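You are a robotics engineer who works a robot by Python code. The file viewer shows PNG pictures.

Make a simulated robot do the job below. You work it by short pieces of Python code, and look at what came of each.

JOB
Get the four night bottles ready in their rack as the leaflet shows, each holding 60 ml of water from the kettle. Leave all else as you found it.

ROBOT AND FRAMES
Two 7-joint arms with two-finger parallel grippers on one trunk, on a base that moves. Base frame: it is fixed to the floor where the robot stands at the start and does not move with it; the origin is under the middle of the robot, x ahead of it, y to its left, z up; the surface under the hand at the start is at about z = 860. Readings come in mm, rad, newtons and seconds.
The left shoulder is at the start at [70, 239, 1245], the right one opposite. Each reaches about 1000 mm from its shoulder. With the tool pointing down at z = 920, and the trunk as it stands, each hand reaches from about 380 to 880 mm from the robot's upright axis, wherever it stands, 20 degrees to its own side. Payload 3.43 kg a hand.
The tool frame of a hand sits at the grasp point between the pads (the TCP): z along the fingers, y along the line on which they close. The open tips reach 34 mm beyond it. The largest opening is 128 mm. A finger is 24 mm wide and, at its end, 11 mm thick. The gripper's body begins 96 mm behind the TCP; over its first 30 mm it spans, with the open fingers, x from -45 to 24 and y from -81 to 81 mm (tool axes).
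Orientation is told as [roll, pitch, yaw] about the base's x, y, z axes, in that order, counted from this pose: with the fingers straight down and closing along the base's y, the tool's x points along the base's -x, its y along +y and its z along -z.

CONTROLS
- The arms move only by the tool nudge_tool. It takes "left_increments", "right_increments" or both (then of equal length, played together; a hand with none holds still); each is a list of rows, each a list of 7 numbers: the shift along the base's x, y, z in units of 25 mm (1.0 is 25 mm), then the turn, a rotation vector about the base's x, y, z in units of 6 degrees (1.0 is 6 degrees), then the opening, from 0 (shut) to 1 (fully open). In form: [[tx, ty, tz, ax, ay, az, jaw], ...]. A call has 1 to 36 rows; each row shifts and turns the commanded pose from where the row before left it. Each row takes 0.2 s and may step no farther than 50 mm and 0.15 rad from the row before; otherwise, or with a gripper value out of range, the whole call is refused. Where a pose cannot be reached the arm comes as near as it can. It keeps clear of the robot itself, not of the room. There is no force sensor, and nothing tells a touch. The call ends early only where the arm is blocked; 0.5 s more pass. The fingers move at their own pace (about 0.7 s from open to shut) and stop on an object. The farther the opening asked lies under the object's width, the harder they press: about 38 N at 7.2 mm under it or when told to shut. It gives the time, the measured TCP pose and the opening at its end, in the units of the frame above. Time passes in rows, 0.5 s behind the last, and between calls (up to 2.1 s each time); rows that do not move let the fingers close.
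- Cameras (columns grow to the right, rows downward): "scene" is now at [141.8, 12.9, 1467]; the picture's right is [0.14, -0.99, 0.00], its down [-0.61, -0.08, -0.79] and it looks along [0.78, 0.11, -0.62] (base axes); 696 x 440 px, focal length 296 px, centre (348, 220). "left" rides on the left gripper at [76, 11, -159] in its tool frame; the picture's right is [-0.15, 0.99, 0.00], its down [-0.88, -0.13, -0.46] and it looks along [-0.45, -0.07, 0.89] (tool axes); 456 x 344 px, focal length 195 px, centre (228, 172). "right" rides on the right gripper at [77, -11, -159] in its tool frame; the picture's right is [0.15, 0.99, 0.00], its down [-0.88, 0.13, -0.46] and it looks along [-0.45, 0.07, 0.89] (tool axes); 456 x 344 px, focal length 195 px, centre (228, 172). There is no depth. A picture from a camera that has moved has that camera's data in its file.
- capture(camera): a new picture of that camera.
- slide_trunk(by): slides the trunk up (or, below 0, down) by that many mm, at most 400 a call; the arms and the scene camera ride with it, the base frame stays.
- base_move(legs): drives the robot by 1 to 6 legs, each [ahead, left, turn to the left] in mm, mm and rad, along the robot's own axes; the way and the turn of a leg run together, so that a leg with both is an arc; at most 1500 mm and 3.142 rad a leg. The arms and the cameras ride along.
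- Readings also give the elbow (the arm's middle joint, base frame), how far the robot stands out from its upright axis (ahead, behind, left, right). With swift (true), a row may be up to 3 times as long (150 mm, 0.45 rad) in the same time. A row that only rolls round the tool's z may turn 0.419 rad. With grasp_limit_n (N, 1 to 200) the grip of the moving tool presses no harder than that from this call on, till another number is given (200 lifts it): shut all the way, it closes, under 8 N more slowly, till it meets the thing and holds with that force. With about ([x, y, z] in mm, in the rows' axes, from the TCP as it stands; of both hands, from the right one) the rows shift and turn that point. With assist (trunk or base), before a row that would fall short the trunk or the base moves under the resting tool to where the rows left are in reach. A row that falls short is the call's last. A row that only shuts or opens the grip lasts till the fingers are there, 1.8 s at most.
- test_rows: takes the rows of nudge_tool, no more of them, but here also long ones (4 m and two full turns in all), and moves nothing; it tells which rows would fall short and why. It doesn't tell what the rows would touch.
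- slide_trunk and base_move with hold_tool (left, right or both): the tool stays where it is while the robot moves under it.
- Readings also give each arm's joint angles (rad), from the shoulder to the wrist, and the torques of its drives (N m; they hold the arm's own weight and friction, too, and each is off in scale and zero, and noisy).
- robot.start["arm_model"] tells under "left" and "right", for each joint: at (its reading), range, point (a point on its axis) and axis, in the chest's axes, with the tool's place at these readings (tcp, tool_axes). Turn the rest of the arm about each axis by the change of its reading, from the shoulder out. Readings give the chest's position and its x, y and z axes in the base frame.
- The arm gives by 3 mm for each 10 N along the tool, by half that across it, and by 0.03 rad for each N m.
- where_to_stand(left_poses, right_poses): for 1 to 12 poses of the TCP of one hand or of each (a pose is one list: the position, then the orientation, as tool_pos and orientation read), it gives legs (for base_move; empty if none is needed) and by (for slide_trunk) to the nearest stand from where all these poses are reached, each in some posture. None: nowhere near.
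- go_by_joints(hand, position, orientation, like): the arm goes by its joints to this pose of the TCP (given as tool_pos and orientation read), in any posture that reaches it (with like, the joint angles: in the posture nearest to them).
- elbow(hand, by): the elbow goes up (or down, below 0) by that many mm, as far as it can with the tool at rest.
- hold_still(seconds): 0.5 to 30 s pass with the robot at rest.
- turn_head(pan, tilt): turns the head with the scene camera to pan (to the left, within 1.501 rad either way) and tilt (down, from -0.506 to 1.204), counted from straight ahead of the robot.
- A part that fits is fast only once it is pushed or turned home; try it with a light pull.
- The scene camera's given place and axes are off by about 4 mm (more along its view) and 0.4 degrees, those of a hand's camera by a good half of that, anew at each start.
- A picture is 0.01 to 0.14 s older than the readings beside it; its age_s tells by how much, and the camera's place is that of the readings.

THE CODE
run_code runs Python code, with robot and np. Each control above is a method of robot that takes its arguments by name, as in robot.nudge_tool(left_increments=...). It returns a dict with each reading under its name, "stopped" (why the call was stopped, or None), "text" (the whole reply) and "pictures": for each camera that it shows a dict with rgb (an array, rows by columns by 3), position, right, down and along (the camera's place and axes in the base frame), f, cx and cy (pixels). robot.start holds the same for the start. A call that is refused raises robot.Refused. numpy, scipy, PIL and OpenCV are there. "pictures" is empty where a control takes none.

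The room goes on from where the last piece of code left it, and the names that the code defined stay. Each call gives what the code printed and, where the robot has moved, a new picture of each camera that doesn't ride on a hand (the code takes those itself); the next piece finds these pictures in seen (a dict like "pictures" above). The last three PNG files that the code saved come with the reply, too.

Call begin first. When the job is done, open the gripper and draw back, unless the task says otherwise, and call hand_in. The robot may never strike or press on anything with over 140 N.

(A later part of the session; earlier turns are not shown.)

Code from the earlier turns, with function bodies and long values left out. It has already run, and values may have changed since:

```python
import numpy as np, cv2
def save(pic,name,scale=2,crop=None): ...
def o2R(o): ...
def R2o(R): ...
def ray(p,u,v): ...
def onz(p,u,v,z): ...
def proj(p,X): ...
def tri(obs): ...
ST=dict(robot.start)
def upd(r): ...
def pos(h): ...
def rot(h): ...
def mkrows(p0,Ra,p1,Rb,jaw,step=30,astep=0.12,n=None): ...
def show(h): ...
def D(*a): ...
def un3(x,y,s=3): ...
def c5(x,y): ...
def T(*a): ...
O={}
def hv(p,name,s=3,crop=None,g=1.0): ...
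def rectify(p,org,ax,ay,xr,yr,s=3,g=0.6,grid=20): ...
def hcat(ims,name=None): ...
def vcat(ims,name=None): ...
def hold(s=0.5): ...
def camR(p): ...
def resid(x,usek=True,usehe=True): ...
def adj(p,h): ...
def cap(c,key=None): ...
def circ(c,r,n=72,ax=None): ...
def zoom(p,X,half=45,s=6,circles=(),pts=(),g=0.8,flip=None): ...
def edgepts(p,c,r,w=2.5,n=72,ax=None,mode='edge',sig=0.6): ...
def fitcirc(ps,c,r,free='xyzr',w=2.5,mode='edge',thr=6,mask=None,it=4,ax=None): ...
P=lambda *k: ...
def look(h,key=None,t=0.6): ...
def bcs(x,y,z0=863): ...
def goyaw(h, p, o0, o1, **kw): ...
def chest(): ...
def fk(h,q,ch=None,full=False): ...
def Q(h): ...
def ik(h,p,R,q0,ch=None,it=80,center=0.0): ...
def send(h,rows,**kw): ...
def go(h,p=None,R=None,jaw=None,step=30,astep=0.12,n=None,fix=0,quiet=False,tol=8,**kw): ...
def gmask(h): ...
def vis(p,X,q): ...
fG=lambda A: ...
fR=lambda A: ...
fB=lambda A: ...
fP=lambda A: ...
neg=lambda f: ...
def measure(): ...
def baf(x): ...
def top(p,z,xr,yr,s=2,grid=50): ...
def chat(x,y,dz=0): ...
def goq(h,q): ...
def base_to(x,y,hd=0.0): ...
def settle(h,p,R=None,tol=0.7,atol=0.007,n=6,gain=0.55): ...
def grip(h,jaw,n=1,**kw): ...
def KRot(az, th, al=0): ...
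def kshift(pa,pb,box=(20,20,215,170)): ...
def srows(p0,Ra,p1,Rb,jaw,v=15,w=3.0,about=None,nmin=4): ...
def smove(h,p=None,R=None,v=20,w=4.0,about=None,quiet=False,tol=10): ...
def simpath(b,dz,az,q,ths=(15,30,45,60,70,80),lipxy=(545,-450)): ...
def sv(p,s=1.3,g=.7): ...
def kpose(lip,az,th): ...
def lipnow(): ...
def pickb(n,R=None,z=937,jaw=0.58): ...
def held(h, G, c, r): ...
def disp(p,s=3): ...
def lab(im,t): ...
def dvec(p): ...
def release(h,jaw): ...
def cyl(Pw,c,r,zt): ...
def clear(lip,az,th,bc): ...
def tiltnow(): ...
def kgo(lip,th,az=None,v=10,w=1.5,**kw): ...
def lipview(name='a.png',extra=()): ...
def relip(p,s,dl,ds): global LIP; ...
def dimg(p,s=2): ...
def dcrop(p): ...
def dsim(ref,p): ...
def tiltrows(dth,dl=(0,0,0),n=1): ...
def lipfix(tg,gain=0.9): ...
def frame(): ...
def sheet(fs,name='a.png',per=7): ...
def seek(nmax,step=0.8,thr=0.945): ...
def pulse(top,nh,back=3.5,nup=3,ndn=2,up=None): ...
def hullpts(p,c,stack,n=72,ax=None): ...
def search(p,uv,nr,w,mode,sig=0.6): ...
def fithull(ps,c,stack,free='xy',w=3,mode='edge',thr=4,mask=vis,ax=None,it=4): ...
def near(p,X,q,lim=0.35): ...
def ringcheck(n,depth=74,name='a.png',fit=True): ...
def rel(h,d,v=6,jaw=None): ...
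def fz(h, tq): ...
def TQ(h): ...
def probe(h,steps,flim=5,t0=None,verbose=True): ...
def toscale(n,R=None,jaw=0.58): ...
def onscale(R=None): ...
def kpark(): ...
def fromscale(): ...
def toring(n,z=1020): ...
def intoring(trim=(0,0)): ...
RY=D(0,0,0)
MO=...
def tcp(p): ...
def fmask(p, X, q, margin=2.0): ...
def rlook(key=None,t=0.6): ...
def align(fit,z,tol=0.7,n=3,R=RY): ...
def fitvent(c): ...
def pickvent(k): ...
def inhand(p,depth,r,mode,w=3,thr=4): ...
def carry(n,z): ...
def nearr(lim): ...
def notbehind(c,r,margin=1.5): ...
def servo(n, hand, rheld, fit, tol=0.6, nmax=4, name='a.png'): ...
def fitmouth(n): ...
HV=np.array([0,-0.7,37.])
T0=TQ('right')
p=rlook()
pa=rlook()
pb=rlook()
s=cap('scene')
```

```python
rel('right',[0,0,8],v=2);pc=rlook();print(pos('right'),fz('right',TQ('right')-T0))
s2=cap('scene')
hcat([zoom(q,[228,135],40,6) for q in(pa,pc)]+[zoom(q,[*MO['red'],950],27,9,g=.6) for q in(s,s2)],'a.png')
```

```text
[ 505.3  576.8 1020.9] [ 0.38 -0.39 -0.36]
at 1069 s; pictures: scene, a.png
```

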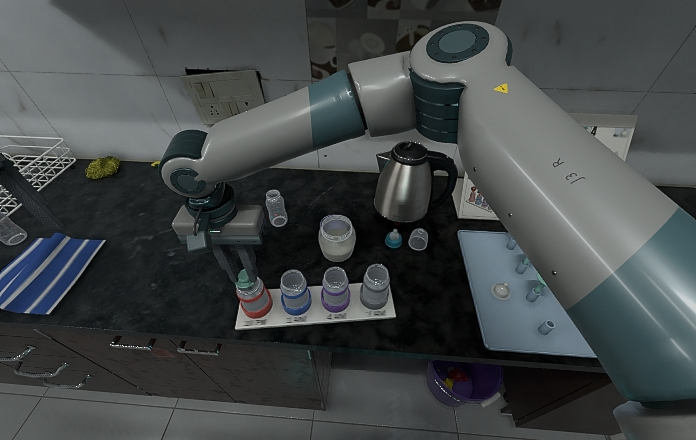

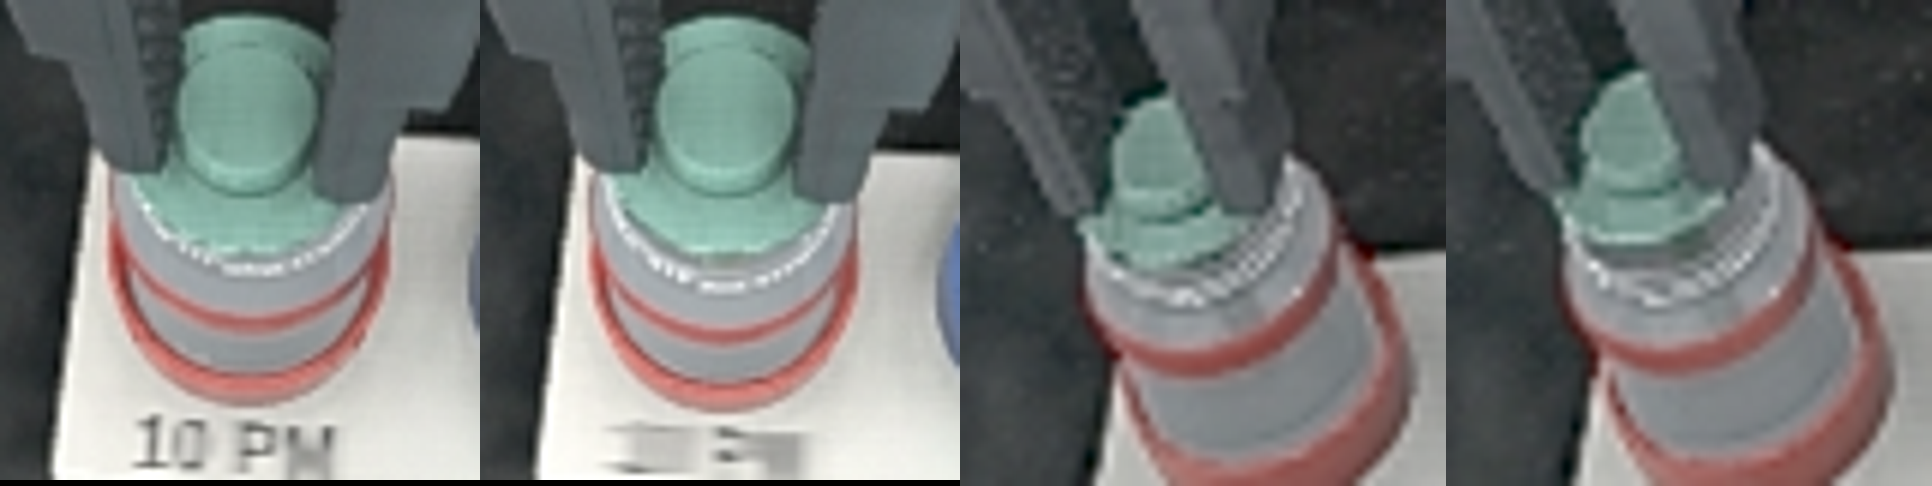

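```python
def seat(zexp,steps=(2,2,1.5,1.5,1.5,1.5,1.5),flim=3.5,above=5):
    z=(pos('right')[2]+tcp(rlook())[2])/2
    rel('right',[0,0,-(z-zexp-above-4)],v=4);rel('right',[0,0,-4],v=2);hold(.5)
    T0=TQ('right');hit=probe('right',steps,flim=flim,t0=T0,verbose=False)
    p=rlook(t=0.5);z=(pos('right')[2]+tcp(p)[2])/2;print('contact',hit,'z %.1f'%z,'F',fz('right',TQ('right')-T0).round(1));return hit,z,T0
def letgo(w=14,up=30):
    w0=ST['right_grip_width'];rel('right',[0,0,0.8]);grip('right',(w0+4)/128);grip('right',(w0+w)/128);rel('right',[0,0,up],v=6)
def checkvent(n):
    p=rlook('vent_'+n);x,e,m=fitcirc([p],[*MO[n],970],22.4,'xy',w=3,mode=fG,thr=5,mask=fmask);x2=fitcirc([p],[*MO[n],970],22.4,'xyz',w=3,mode=fG,thr=5,mask=fmask)[0]
    xm=fitmouth(n)(p,notbehind(x[:3],22.4,0.5))[0];print(n,'disc',x,e,m,'free z',x2,'mouth',xm)
    return zoom(p,[*MO[n],965],40,6,circles=[(x[:3],22.4)])
hit,z,T0=seat(1007)
letgo(30)
checkvent('red').save('a.png')
```

```text
contact True z 1007.1 F [-1.   0.6  4.7]
right width 28.9
right width 54.6
numpy/_core/fromnumeric.py:3860: RuntimeWarning: Mean of empty slice.
  return _methods._mean(a, axis=axis, dtype=dtype,
numpy/_core/_methods.py:144: RuntimeWarning: invalid value encountered in scalar divide
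  ret = ret.dtype.type(ret / rcount)
red disc [503.68 576.76 970.    22.4 ] 0.2628460776056417 65 free z [502.49 576.57 973.85  22.4 ] mouth [505.   577.3  965.    22.45]
at 1082 s; pictures: scene, a.png
```

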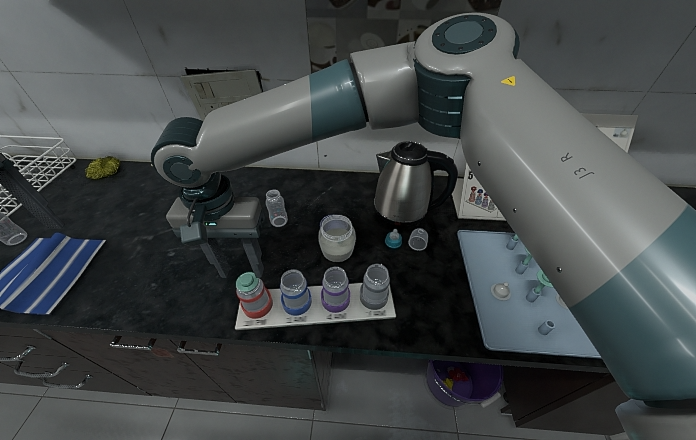

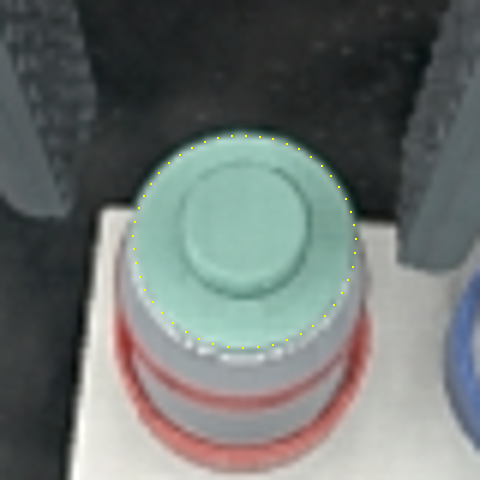

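```python
smove('right',pos('right')+[0,0,50],RY,v=20,quiet=True)
go('right',[520,250,1090],RY,quiet=True)
LV=([600,700,1020],D(0,-62,-132))
go('left',[560,800,1120],D(0,-30,-110),quiet=True)
go('left',*LV,step=15)
p=look('left');hv(p,'b.png',6,crop=(150,130,330,290),g=.7)
def dovent(k,n):
    pv=pickvent(k);hv_,e,m=inhand(pv,37,22.4,fG);print('in hand',hv_)
    rel('right',[0,0,15],v=3);rel('right',[0,0,35],v=5);smove('right',pos('right')+[0,0,75],RY,v=15,quiet=True)
    carry(n,1105);p=rlook();print('in hand',inhand(p,37,22.4,fG))
    smove('right',[*MO[n],1035],RY,v=10,quiet=True)
    d,p=servo(n,np.array([hv_[0],-0.6,37]),22.4,fitmouth(n),name='c.png')
    hit,z,T0=seat(1007)
    if hit and abs(z-1007)<1.8:
        letgo(30);im=checkvent(n);smove('right',pos('right')+[0,0,50],RY,v=20,quiet=True);return im
    raise RuntimeError('check seat')
dovent('v3','blue').save('a.png')
```

```text
left pos [ 600.2  697.6 1019.8] ori deg [   0.11  -62.11 -131.95] w 127.9 q [ 1.41  0.84 -1.73  1.11  2.55 -1.81 -2.06] elb [414.5, 907.2, 1231.4] t 1089.9
   target [529.9 -51.5 950.5] off [ 1.5 -3.8] z 1010.5
   target [530.1 -51.7 950.5] off [-0.6 -0.4] z 1011.7
   target [529.4 -51.8 950.5] off [-1.4  0.1] z 987.5
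   target [530.1 -52.7 950.5] off [0.3 0.4] z 988.1
right pos [531.4 -53.  987.2] ori deg [ 0.06 -0.11  0.23] w 53.6 q [ 1.81  1.23 -2.05  2.05  1.52 -1.31  0.81] elb [278.4, -267.3, 1313.1] t 1100.6
right width 33.5
right width 24.8
F [-0.76  0.83  0.65]
in hand [ 0.64 -0.08 37.  ]
right pos [ 514.7  488.2 1105.6] ori deg [-0.11  0.29  0.06] w 24.8 q [ 1.9   0.01 -1.77  1.78  1.86 -1.32  1.69] elb [519.1, 157.7, 1420.7] t 1117.8
in hand (array([ 0.08,  0.48, 37.  ]), 0.23756211656154558, 33)
   target [513.4 486.3 965.   22.4] 0.2162543699976055 28 held [512.  488.4 998. ] off [ 1.4 -2.1]
   target [512.9 488.8 965.   22.4] 0.2544380888918851 33 held [513.7 488.5 998.4] off [-0.7  0.3]
   target [513.3 487.9 965.   22.4] 0.24642357140919668 31 held [513.  488.1 997.5] off [ 0.3 -0.2]
contact True z 1008.4 F [ 0.1 -0.1  2.7]
right width 28.5
right width 54.3
blue disc [513.23 486.87 970.    22.4 ] 0.25104749595894305 72 free z [512.65 486.79 971.77  22.4 ] mouth [512.01 486.89 965.    22.45]
at 1135 s; pictures: scene, b.png, c.png, a.png
```

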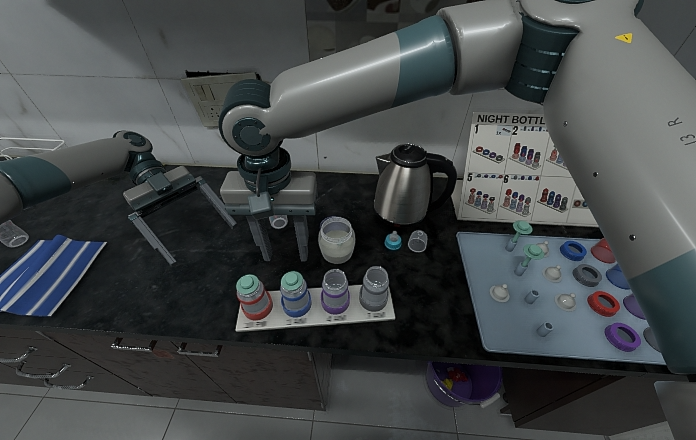

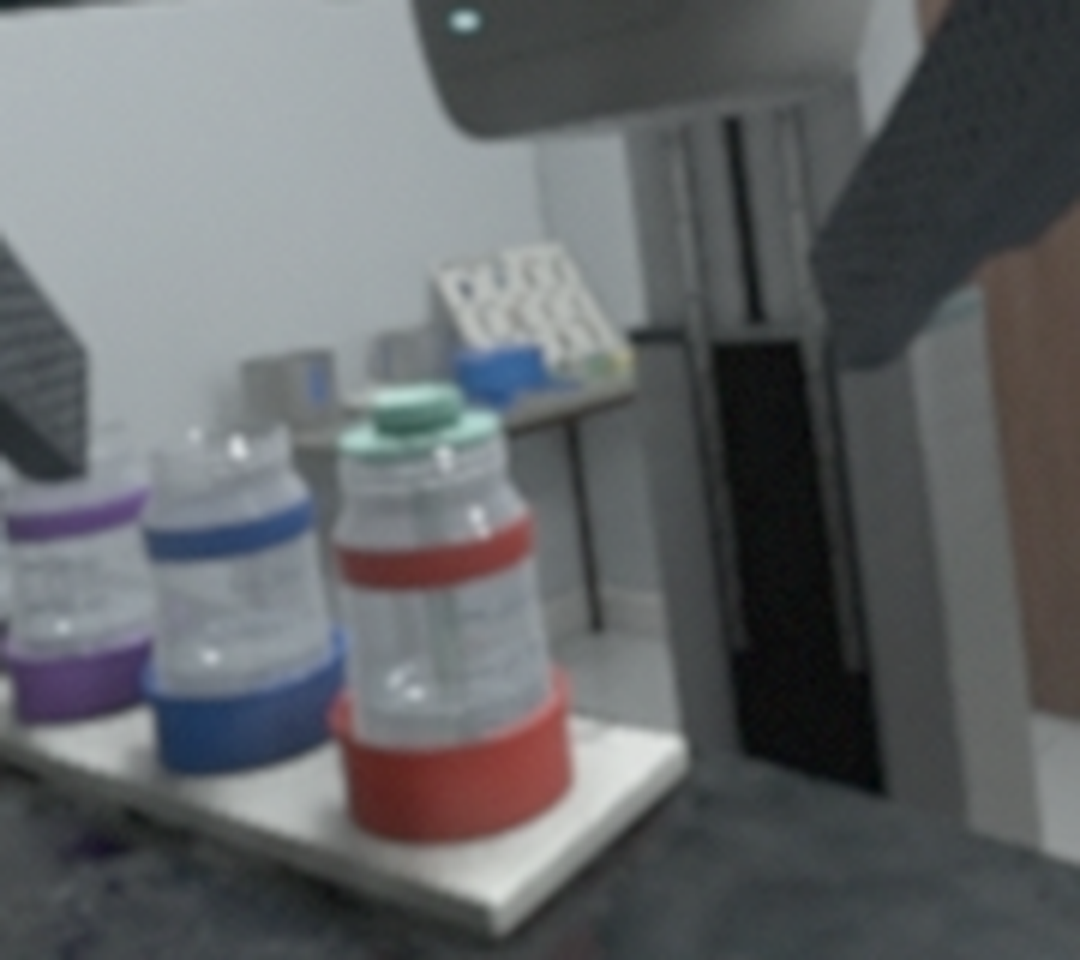

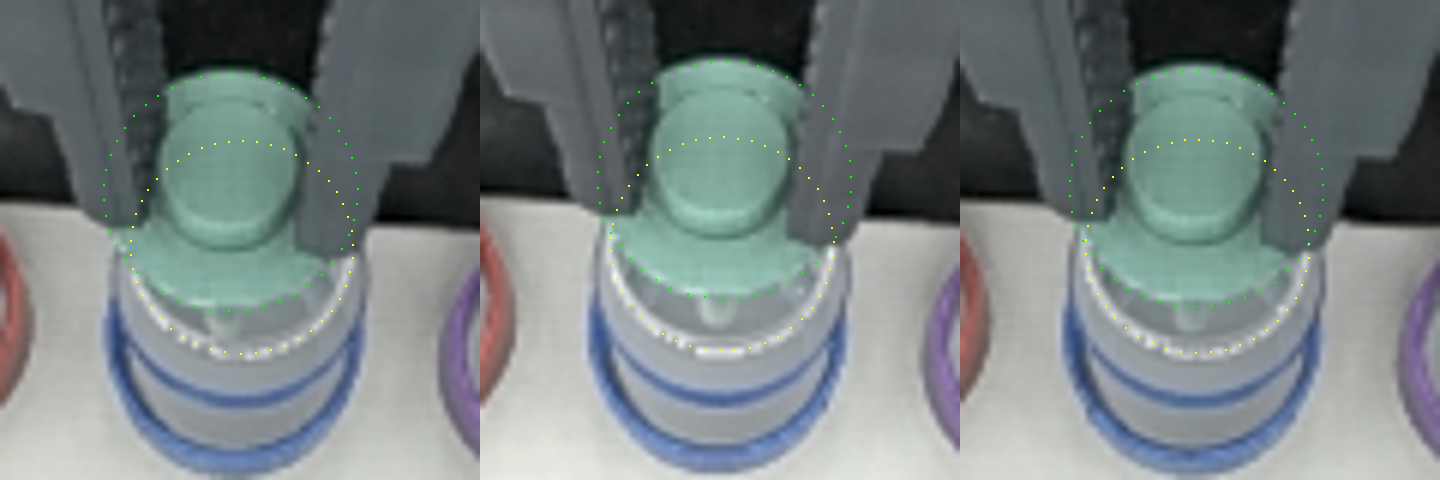

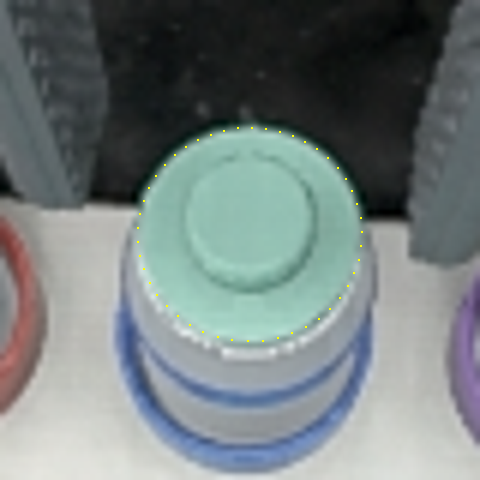

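```python
i1=dovent('v2','purple');i2=dovent('v1','grey');hcat([i1,i2],'a.png')
p=look('left');hv(p,'b.png',6,crop=(130,160,270,280),g=.7)
```

```text
target [606.9 -56.2 950.5] off [0.9 0.7] z 1013.1
   target [606.4 -57.9 950.5] off [0.  0.4] z 1013.1
   target [607.  -56.3 950.5] off [ 0.2 -1. ] z 985.2
right pos [607.3 -56.2 985.5] ori deg [0.   0.   0.06] w 54.3 q [ 1.74  1.1  -1.99  1.8   1.58 -1.29  0.69] elb [330.0, -237.0, 1314.8] t 1145.5
right width 34.1
right width 33.5
F [ 1.53 -3.76 -0.42]
in hand [ 0.57  4.23 36.97]
right pos [ 519.9  400.6 1105.5] ori deg [ 0.17 -0.11  0.  ] w 0.0 q [ 1.87  0.22 -1.77  1.96  1.79 -1.34  1.68] elb [519.1, 64.6, 1411.3] t 1161.6
in hand (array([ 0.,  0., 37.]), nan, 0)
   target [519.5 400.1 965.   22.4] 0.09803691873954909 33 held [519.9 399.8 999.4] off [-0.4  0.3]
contact False z 1000.3 F [-0.4 -0.   2. ]
Traceback (most recent call last):
  File "code112", line 2, in <module>
    i1=dovent('v2','purple');i2=dovent('v1','grey');hcat([i1,i2],'a.png')
  File "code111", line 17, in dovent
    raise RuntimeError('check seat')
RuntimeError: check seat
at 1177 s; pictures: scene, a.png, c.png
```

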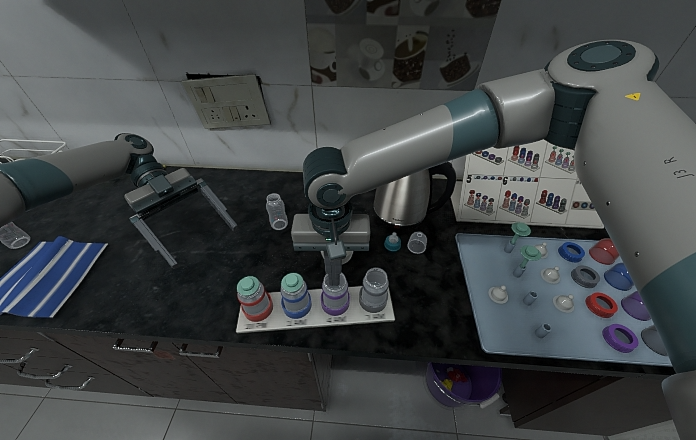

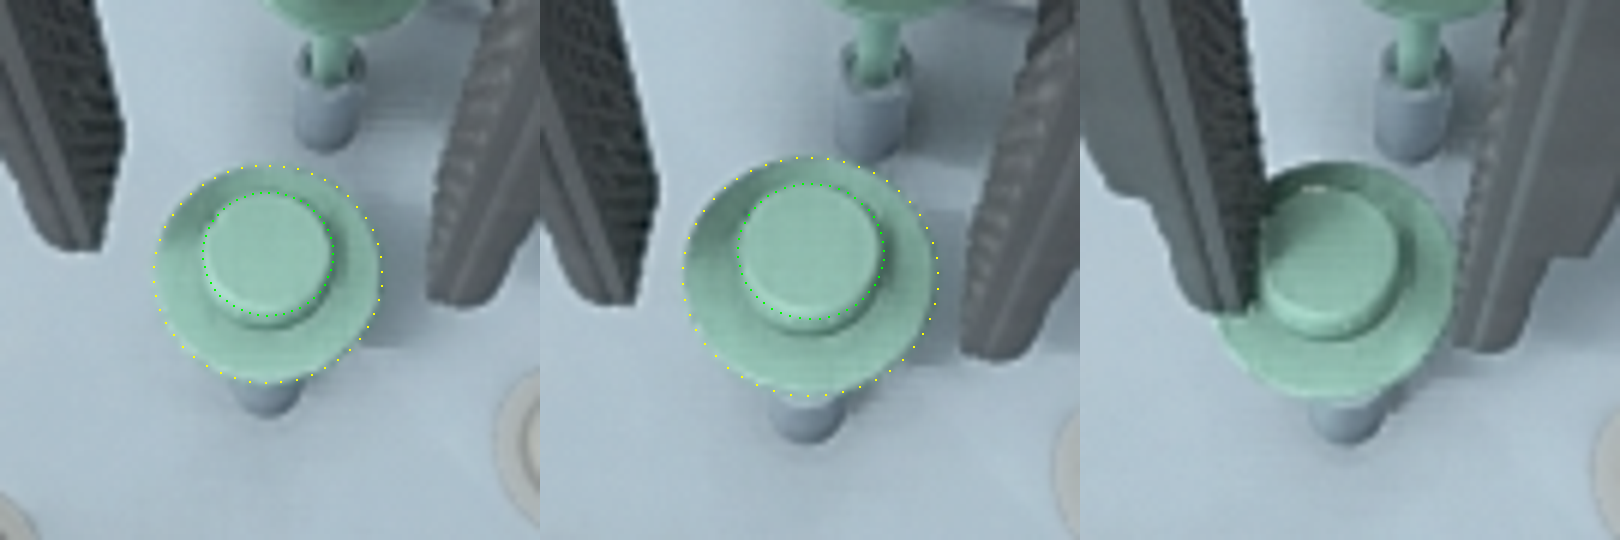

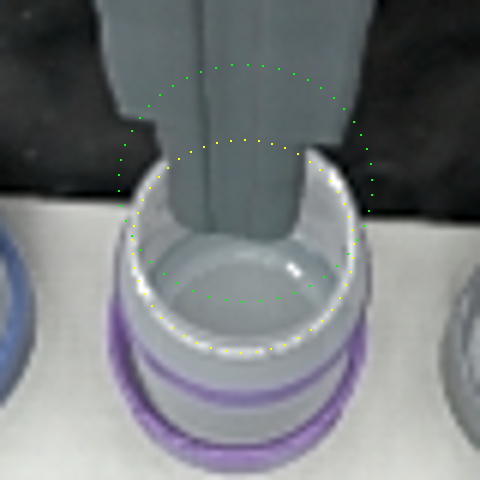

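```python
rel('right',[0,0,20],v=4);smove('right',pos('right')+[0,0,60],RY,v=20,quiet=True)
p=rlook();im0=zoom(p,[*MO['purple'],950],45,6,circles=[([*MO['purple'],965],22.45)])
def zest(p): return (p['tp'][2]+tcp(p)[2])/2
def zto(z,tol=0.8,n=3,v=5):
    for i in range(n):
        p=rlook(t=0.5);e=z-zest(p)
        if abs(e)<tol: break
        rel('right',[0,0,e*(1 if i==0 else 0.8)],v=v)
    return p
c=np.r_[O['v2'][:2],950.5]
go('right',[c[0],c[1],1080],RY,jaw=0.42,quiet=True);go('right',[c[0],c[1],1015],RY,step=12,quiet=True)
p=rlook();x=fitvent(c)(p);print(x)
hcat([im0,zoom(p,c,45,6,circles=[(x[:3],22.4),([x[0],x[1],960],12.3)])],'a.png')
```

```text
[607.56 -53.81 950.5   22.4 ]
at 1187 s; pictures: scene, a.png
```

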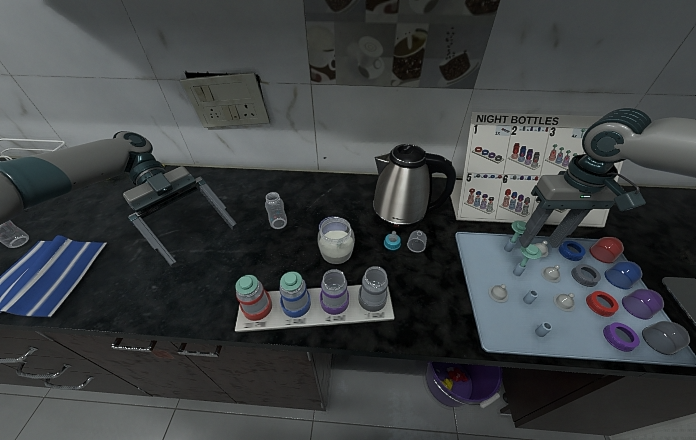

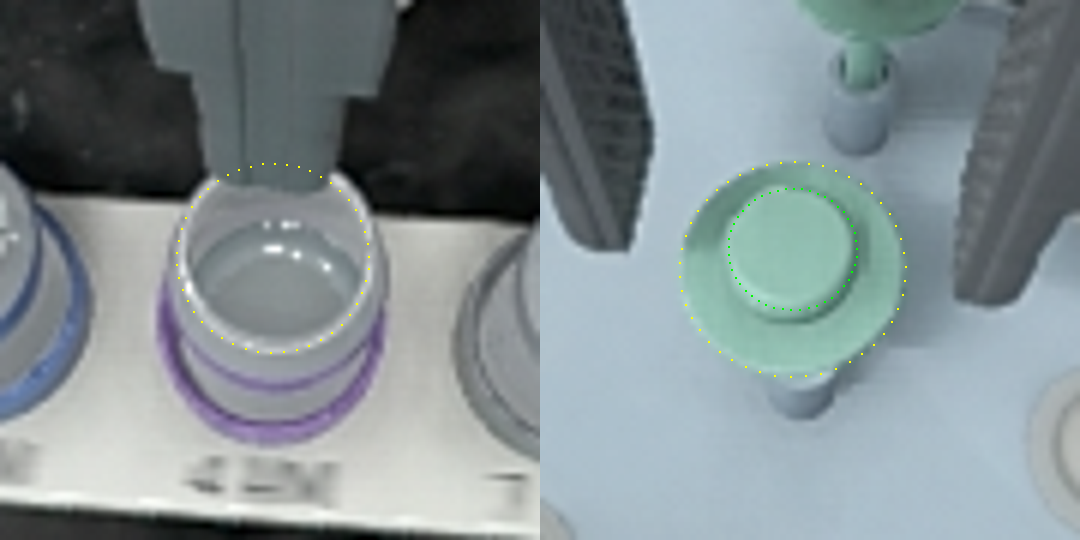

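```python
def pickvent(k,dy=0):
    c=np.r_[O[k][:2],950.5]
    go('right',[c[0],c[1],1080],RY,jaw=0.42,quiet=True);go('right',[c[0],c[1],1012],RY,step=12,quiet=True)
    f=lambda p:fitvent(c)(p)+[0,dy,0,0]
    p,x=align(f,1012,tol=1.0)
    zto(988.5)
    p,x=align(f,988,tol=1.2,n=2);p=zto(988.5,tol=1.0);ims=[zoom(p,x[:3],45,6)]
    t0=TQ('right')
    grip('right',0.25);grip('right',0.0,1,grasp_limit_n=18);hold(0.5);print('F',fz('right',TQ('right')-t0))
    p=rlook();ims.append(zoom(p,x[:3],45,6));hcat(ims,'a.png')
    assert 23.5<ST['right_grip_width']<26,'bad grip'
    return p
def dovent(k,n,dy=0):
    pv=pickvent(k,dy);hv_,e,m=inhand(pv,37.5,22.4,fG);print('in hand',hv_,zest(pv));zs=zest(pv)+19.6
    rel('right',[0,0,15],v=3);rel('right',[0,0,35],v=5);smove('right',pos('right')+[0,0,75],RY,v=15,quiet=True)
    assert ST['right_grip_width']>23
    carry(n,1105);p=rlook();print('in hand',inhand(p,37.5,22.4,fG));assert ST['right_grip_width']>23
    smove('right',[*MO[n],1035],RY,v=10,quiet=True)
    d,p=servo(n,np.array([hv_[0],-0.6,37.5]),22.4,fitmouth(n),name='c.png')
    hit,z,T0=seat(zs)
    if hit and abs(z-zs)<2.2:
        letgo(30);im=checkvent(n);smove('right',pos('right')+[0,0,50],RY,v=20,quiet=True);return im
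    raise RuntimeError('check seat')
i1=dovent('v2','purple',dy=-2);i2=dovent('v1','grey');hcat([i1,i2],'a.png')
p=look('left');hv(p,'b.png',6,crop=(130,160,270,280),g=.7)
```

```text
target [608.3 -54.8 950.5] off [3.6 1.4] z 1012.1
   target [607.3 -54.7 950.5] off [ 0.2 -0.1] z 1012.8
   target [607.6 -55.1 950.5] off [-0.6  1.7] z 987.5
   target [607.6 -55.4 950.5] off [ 0.7 -1.3] z 989.2
right width 34.5
right width 24.8
F [ 0.2   0.32 -1.43]
in hand [ 0.7   0.04 37.5 ] 988.6651347859429
right pos [ 521.7  401.6 1104.4] ori deg [-0.11  0.34  0.06] w 24.7 q [ 1.83  0.23 -1.72  1.95  1.78 -1.4   1.68] elb [522.7, 64.8, 1392.5] t 1213.6
in hand (array([ 0.62,  0.34, 37.5 ]), 0.22030120563938915, 31)
   target [519.5 400.  965.   22.4] 0.1262647042420629 25 held [515.9 397.8 997.2] off [3.6 2.2]
   target [520.3 399.6 965.   22.4] 0.13290336255718618 29 held [519.  400.5 996.6] off [ 1.2 -0.9]
   target [520.6 399.8 965.   22.4] 0.11406507263825821 32 held [521.4 398.8 997.2] off [-0.8  1. ]
   target [520.5 400.3 965.   22.4] 0.1379523955987797 32 held [520.5 400.3 997.1] off [ 0. -0.]
contact True z 1007.6 F [-0.4 -0.3  5.6]
right width 30.4
right width 54.3
purple disc [522.34 403.48 970.    22.4 ] 0.24100748256258908 72 free z [521.71 403.44 971.94  22.4 ] mouth [521.04 402.26 965.    22.45]
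   target [683.3 -61.8 950.5] off [0.3 1.7] z 1011.4
   target [683.1 -63.2 950.5] off [ 0.1 -0.5] z 1010.5
   target [682.5 -60.7 950.5] off [ 1.1 -1.4] z 988.8
   target [682.9 -61.6 950.5] off [-0.  -0.7] z 987.4
right width 31.8
right width 24.9
F [-0.09  0.34 -0.17]
in hand [-0.55 -0.88 37.5 ] 987.3412356634925
right pos [ 530.3  310.8 1105. ] ori deg [-0.17 -0.17 -0.46] w 24.6 q [ 1.82  0.44 -1.72  2.07  1.74 -1.43  1.6 ] elb [498.4, -25.6, 1385.0] t 1265.8
in hand (array([ 0.08,  0.38, 37.5 ]), 0.2945897377212987, 32)
   target [528.9 311.5 965.   22.4] 0.2619619056110845 33 held [529.9 310.7 996.8] off [-1.1  0.7]
   target [529.1 313.  965.   22.4] 0.13765467662274614 30 held [528.  312.9 996.8] off [1.1 0.1]
   target [528.6 312.6 965.   22.4] 0.22802242282080817 31 held [528.5 312.2 997.9] off [0.2 0.4]
contact True z 1008.8 F [ 0.4 -0.4  4.9]
right width 28.5
right width 54.8
grey disc [528.66 313.65 970.    22.4 ] 0.2389915635779429 70 free z [527.88 313.63 972.43  22.4 ] mouth [527.97 312.56 965.    22.45]
at 1284 s; pictures: scene, c.png, a.png, b.png
```

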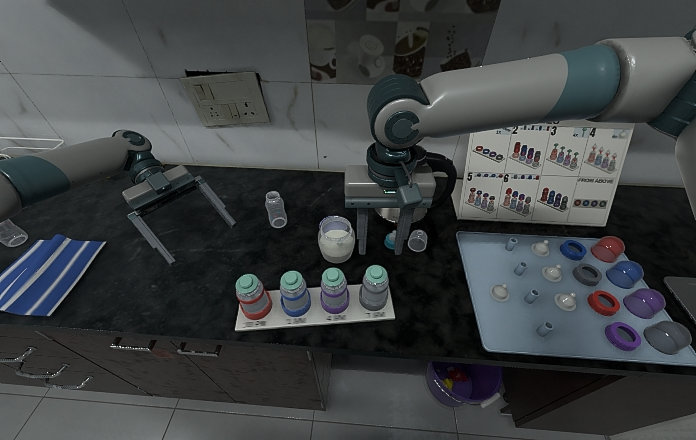

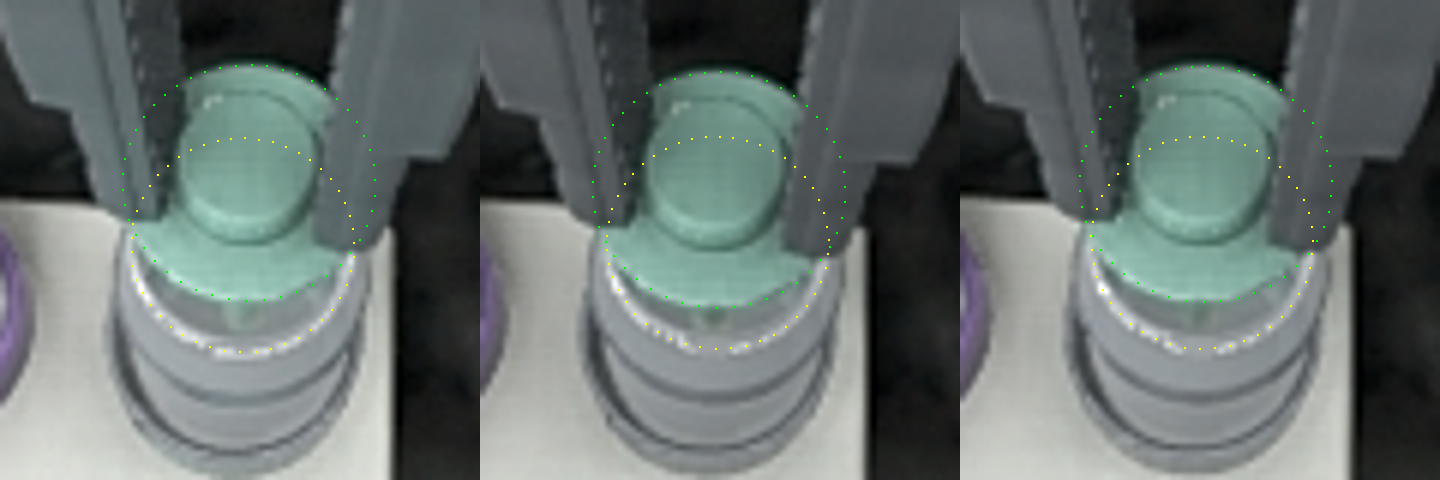

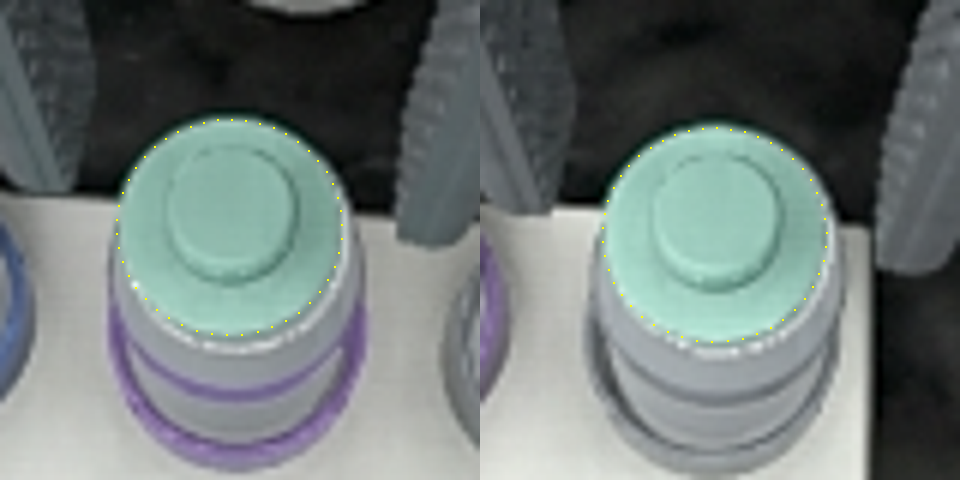

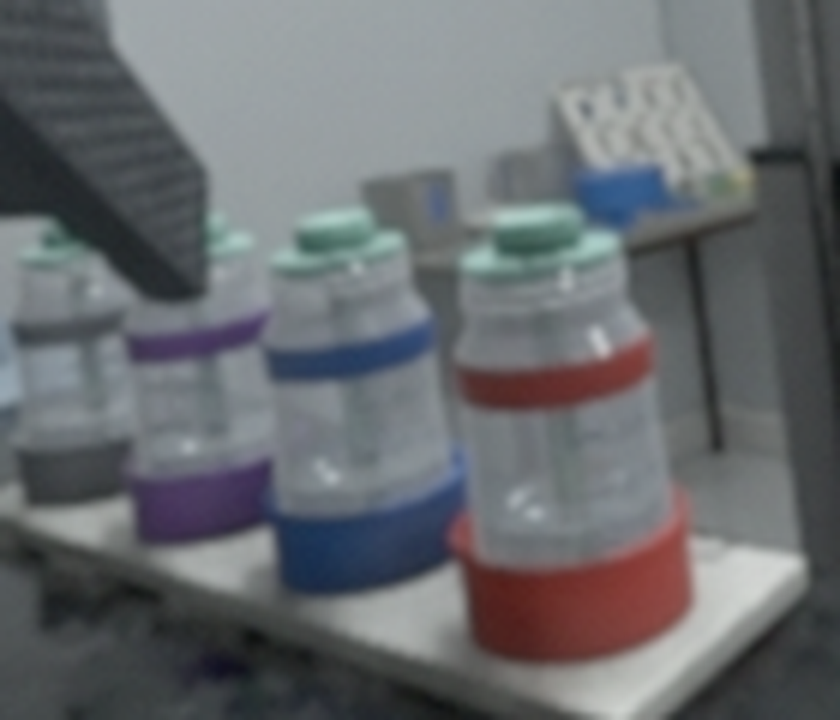

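```python
fT=lambda A:(A[...,0]-A[...,2])*2
TE={'t4':[546.5,10.5],'t3':[524,-134.5],'t2':[601,-139.5],'t1':[678,-145]}
def fitteat(c):
    def f(p):
        x,e,m=fitcirc([p],c,22,'xy',w=4,mode=fT,thr=4,mask=lambda p,X,q:fmask(p,X,q)&nearr(-0.6)(p,X,q));assert m>15;return x
    return f
def pickteat(k):
    c=np.r_[TE[k],864.5]
    go('right',[c[0],c[1],1050],RY,jaw=0.42,quiet=True);go('right',[c[0],c[1],945],RY,step=12,quiet=True)
    p,x=align(fitteat(c),945,tol=1.0);ims=[zoom(p,x[:3],40,6,circles=[(x[:3],22),([x[0],x[1],876],16)],pts=[[x[0],x[1],897]])]
    zto(902.5)
    p,x=align(fitteat(x[:3]),902,tol=1.2,n=2);p=zto(902.3,tol=1.0);ims.append(zoom(p,x[:3],40,6,circles=[(x[:3],22),([x[0],x[1],876],16)],pts=[[x[0],x[1],897]]))
    t0=TQ('right')
    grip('right',0.3);grip('right',0.0,1,grasp_limit_n=14);hold(0.5);print('F',fz('right',TQ('right')-t0))
    p=rlook();ims.append(zoom(p,x[:3],40,6));hcat(ims,'a.png')
    assert 29<ST['right_grip_width']<33.5,'bad grip'
    return p
pv=pickteat('t4');print(zest(pv),inhand(pv,zest(pv)-864.5,22,fT))
```

```text
target [546.4  12.4 864.5] off [ 0.3 -0.9] z 943.8
   target [546.1  10.7 864.5] off [ 0.9 -2.1] z 902.2
   target [545.   11.8 864.5] off [-1.3  1.7] z 901.6
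right width 38.5
right width 32.0
F [-0.33 -0.92  0.83]
901.5846633602001 (array([ 0.63, -0.02, 37.09]), 0.14319040817359513, 37)
at 1300 s; pictures: scene, a.png
```

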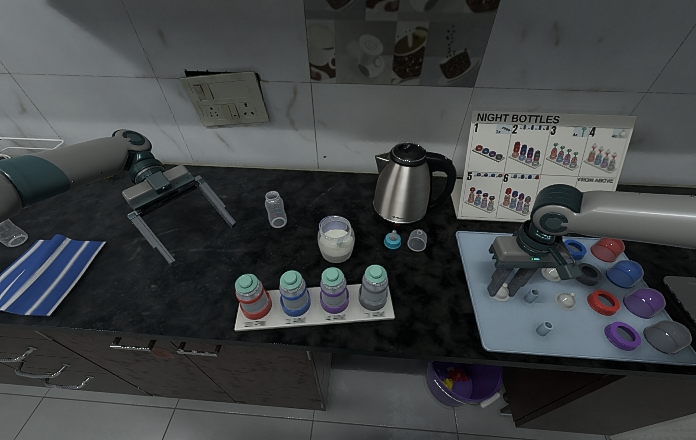

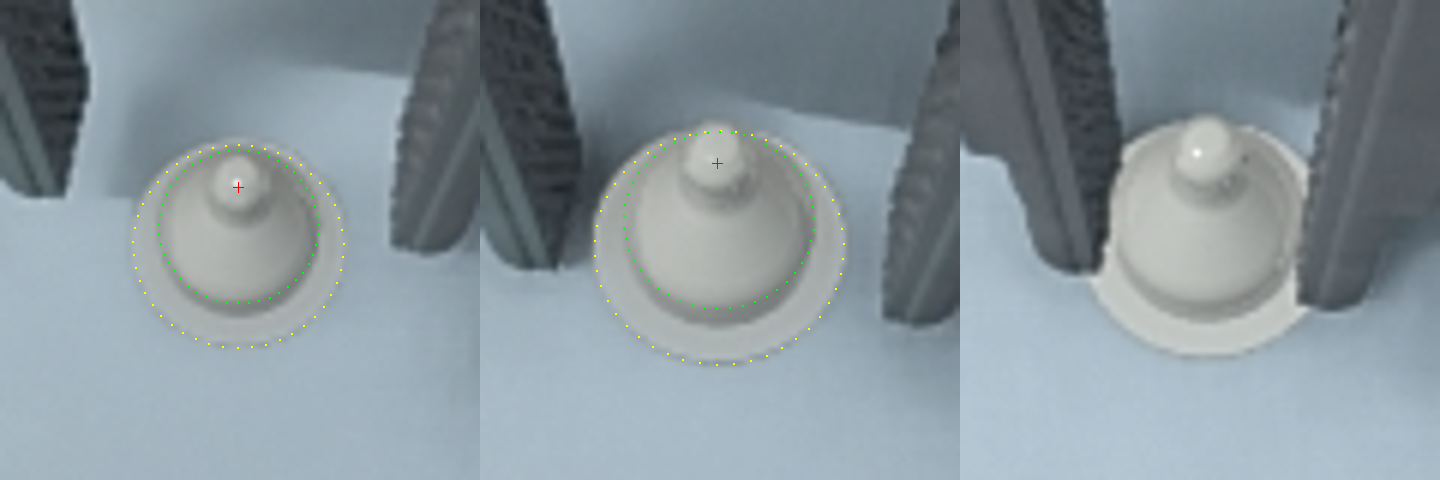

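```python
def fitdisc(n): return lambda p,mask:fitcirc([p],[*MO[n],970.3],22.5,'xy',w=3,mode=fG,thr=5,mask=lambda p,X,q:mask(p,X,q)&nearr(-0.2)(p,X,q))
def teat_up(pv):
    dep=zest(pv)-864.5;hv_,e,m=inhand(pv,dep,22.3,fT)
    rel('right',[0,0,12],v=3);p=rlook();h2=inhand(p,dep,22.3,fT)[0];print('in hand',hv_,h2)
    smove('right',[*pos('right')[:2],1075],RY,v=20,quiet=True);assert ST['right_grip_width']>29
    return np.array([(hv_[0]+h2[0])/2,0.1,dep]),zest(pv)+107.5
HT,zs=teat_up(pv)
carry('red',1042);d,p=servo('red',HT,22.4,fitdisc('red'),name='c.png')
hv(cap('left'),'b.png',6,crop=(170,140,280,260),g=.7)
```

```text
in hand [ 0.22  0.02 37.09] [-0.02 -0.3  37.09]
right pos [ 505.   576.4 1041.7] ori deg [-0.06 -0.11  0.17] w 32.0 q [ 1.7  -0.19 -1.73  1.57  1.7  -1.39  1.74] elb [519.2, 242.2, 1337.6] t 1314.2
   target [504.8 577.2 970.3  22.5] 0.13107196321594033 30 held [ 504.5  578.  1003.9] off [ 0.3 -0.8]
   target [504.4 576.5 970.3  22.5] 0.1274595370669328 31 held [ 504.5  576.1 1005. ] off [-0.1  0.4]
at 1316 s; pictures: scene, c.png, b.png
```

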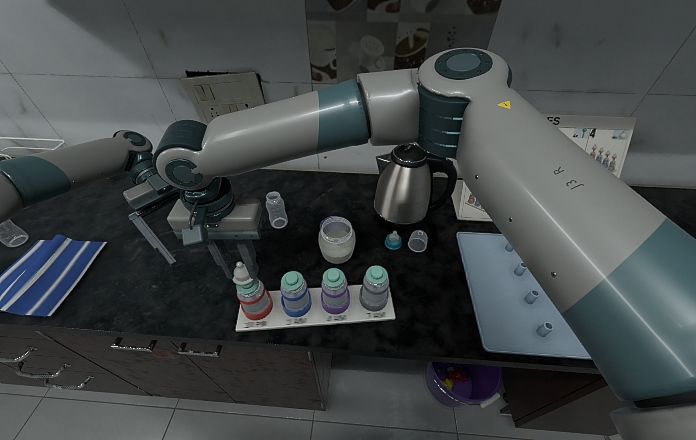

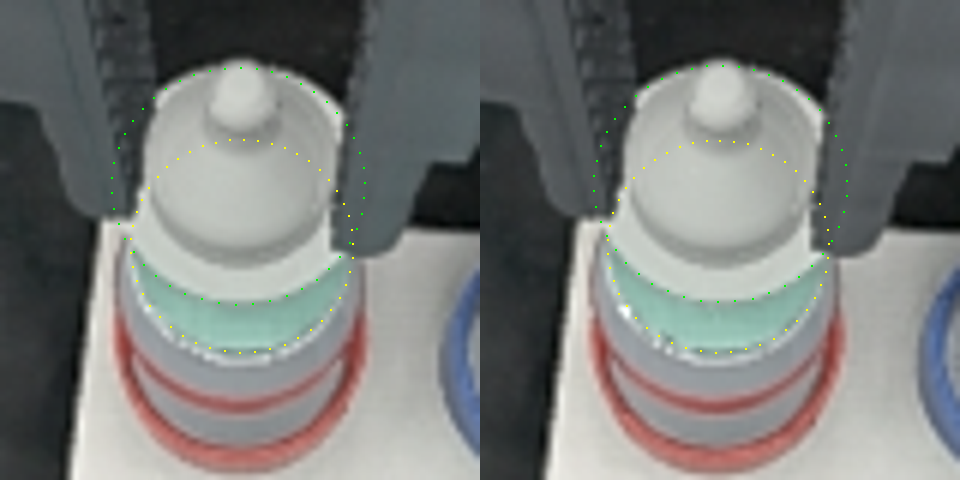

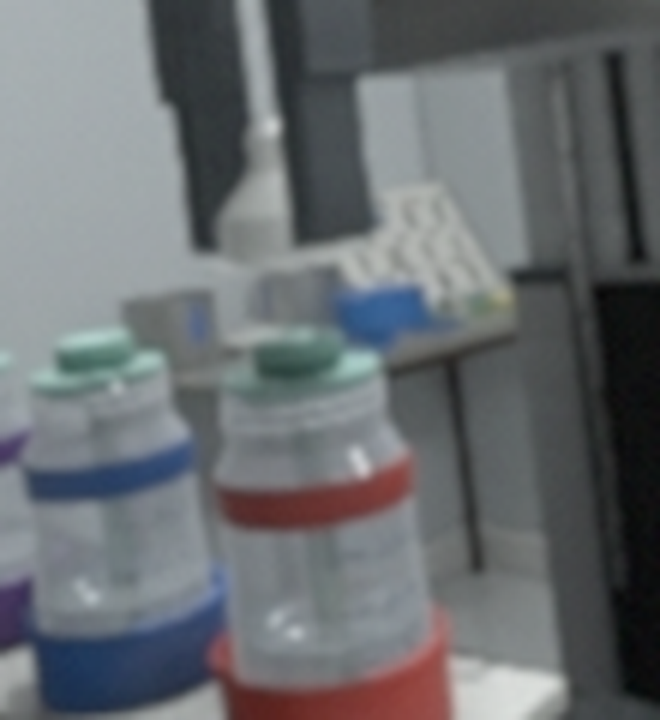

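```python
import inspect
print(HT,zs)
hv(cap('left'),'b.png',6,crop=(130,140,280,280),g=.7)
```

```text
[ 0.1   0.1  37.08] 1009.0846633602001
at 1316 s; pictures: b.png
```

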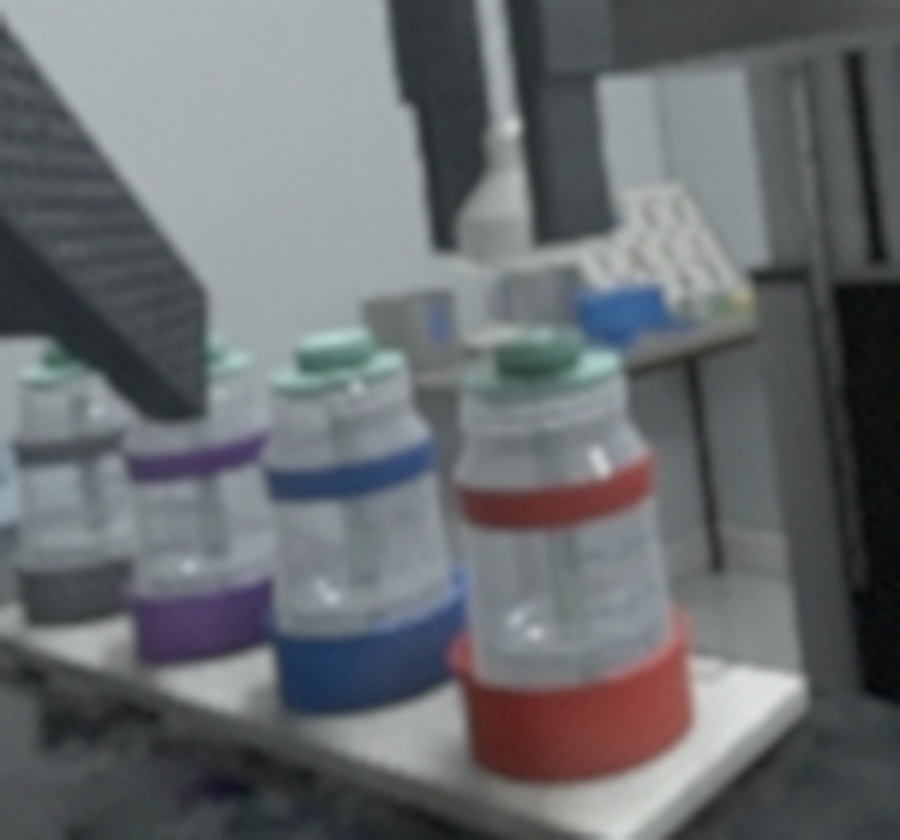

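```python
d,p=servo('red',HT,22.4,fitdisc('red'),name='c.png')
z=zest(rlook());rel('right',[0,0,-(z-1024)],v=4);hold(.5)
T0=TQ('right');hit=probe('right',(3,2,2,2,2,2,1.5,1.5,1.5,1.5),flim=3.5,t0=T0)
p=rlook();print(hit,zest(p))
hv(cap('left'),'b.png',6,crop=(130,140,280,280),g=.7)
```

```text
target [504.4 576.4 970.3  22.5] 0.24234581448252623 31 held [ 504.5  576.1 1005.1] off [-0.   0.3]
cmd 1020.5 [ 505.9  576.9 1020.2] F [ 1.1 -0.5 -0.6] w 32.0
cmd 1018.5 [ 505.2  576.5 1017.6] F [ 0.8 -0.2 -1. ] w 32.0
cmd 1016.5 [ 505.5  576.9 1014.8] F [0.6 0.2 0.8] w 32.0
cmd 1014.5 [ 505.   575.8 1013.9] F [ 0.5 -0.2  0.3] w 32.0
cmd 1012.5 [ 504.6  576.7 1011.3] F [0.5 0.4 0. ] w 32.0
cmd 1010.5 [ 504.7  576.8 1010.9] F [ 0.9 -0.3  1.8] w 32.0
cmd 1009.0 [ 504.7  576.5 1011.7] F [ 0.6 -0.9  8.2] w 32.0
True 1010.682501181589
at 1327 s; pictures: scene, c.png, b.png
```

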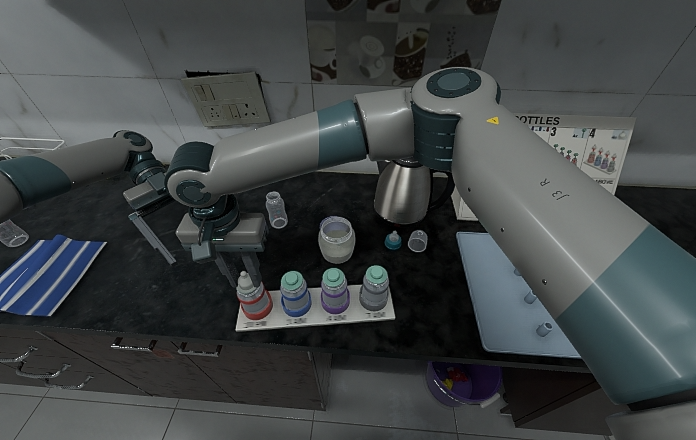

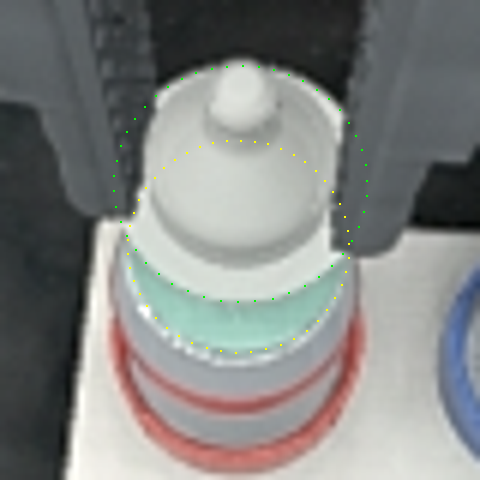

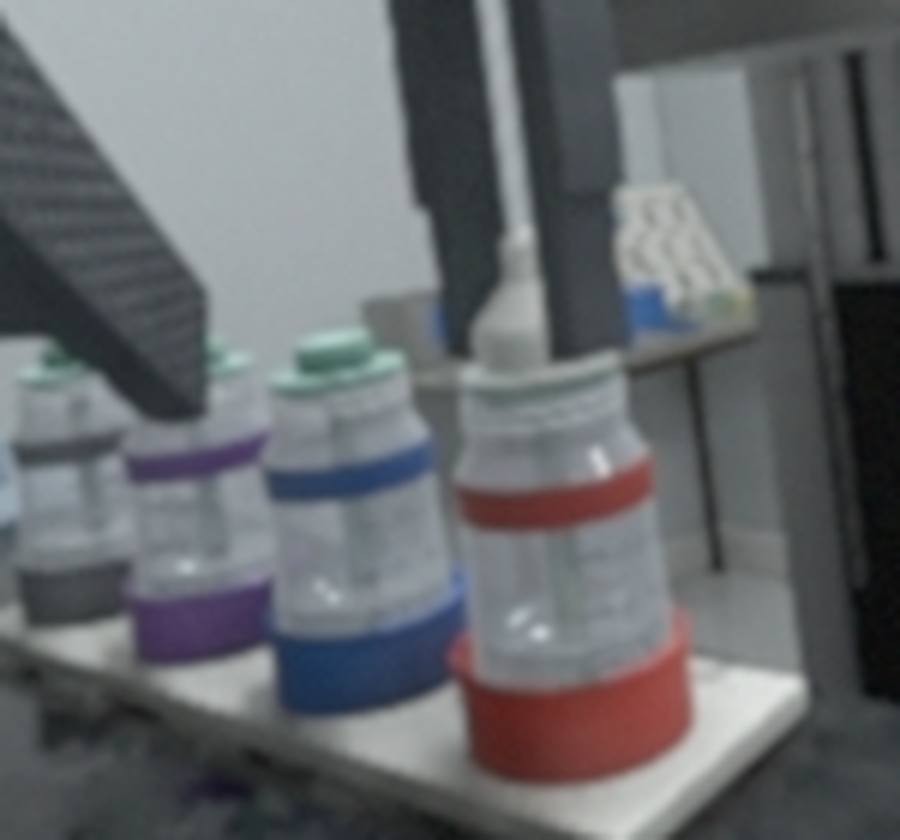

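```python
letgo(20,32);p=rlook()
hcat([zoom(p,[*MO['red'],972],40,6,circles=[([*MO['red'],972.5],22.4)])],'a.png')
hv(cap('left'),'b.png',6,crop=(130,140,280,280),g=.7)
```

```text
right width 36.4
right width 52.3
at 1331 s; pictures: scene, a.png, b.png
```

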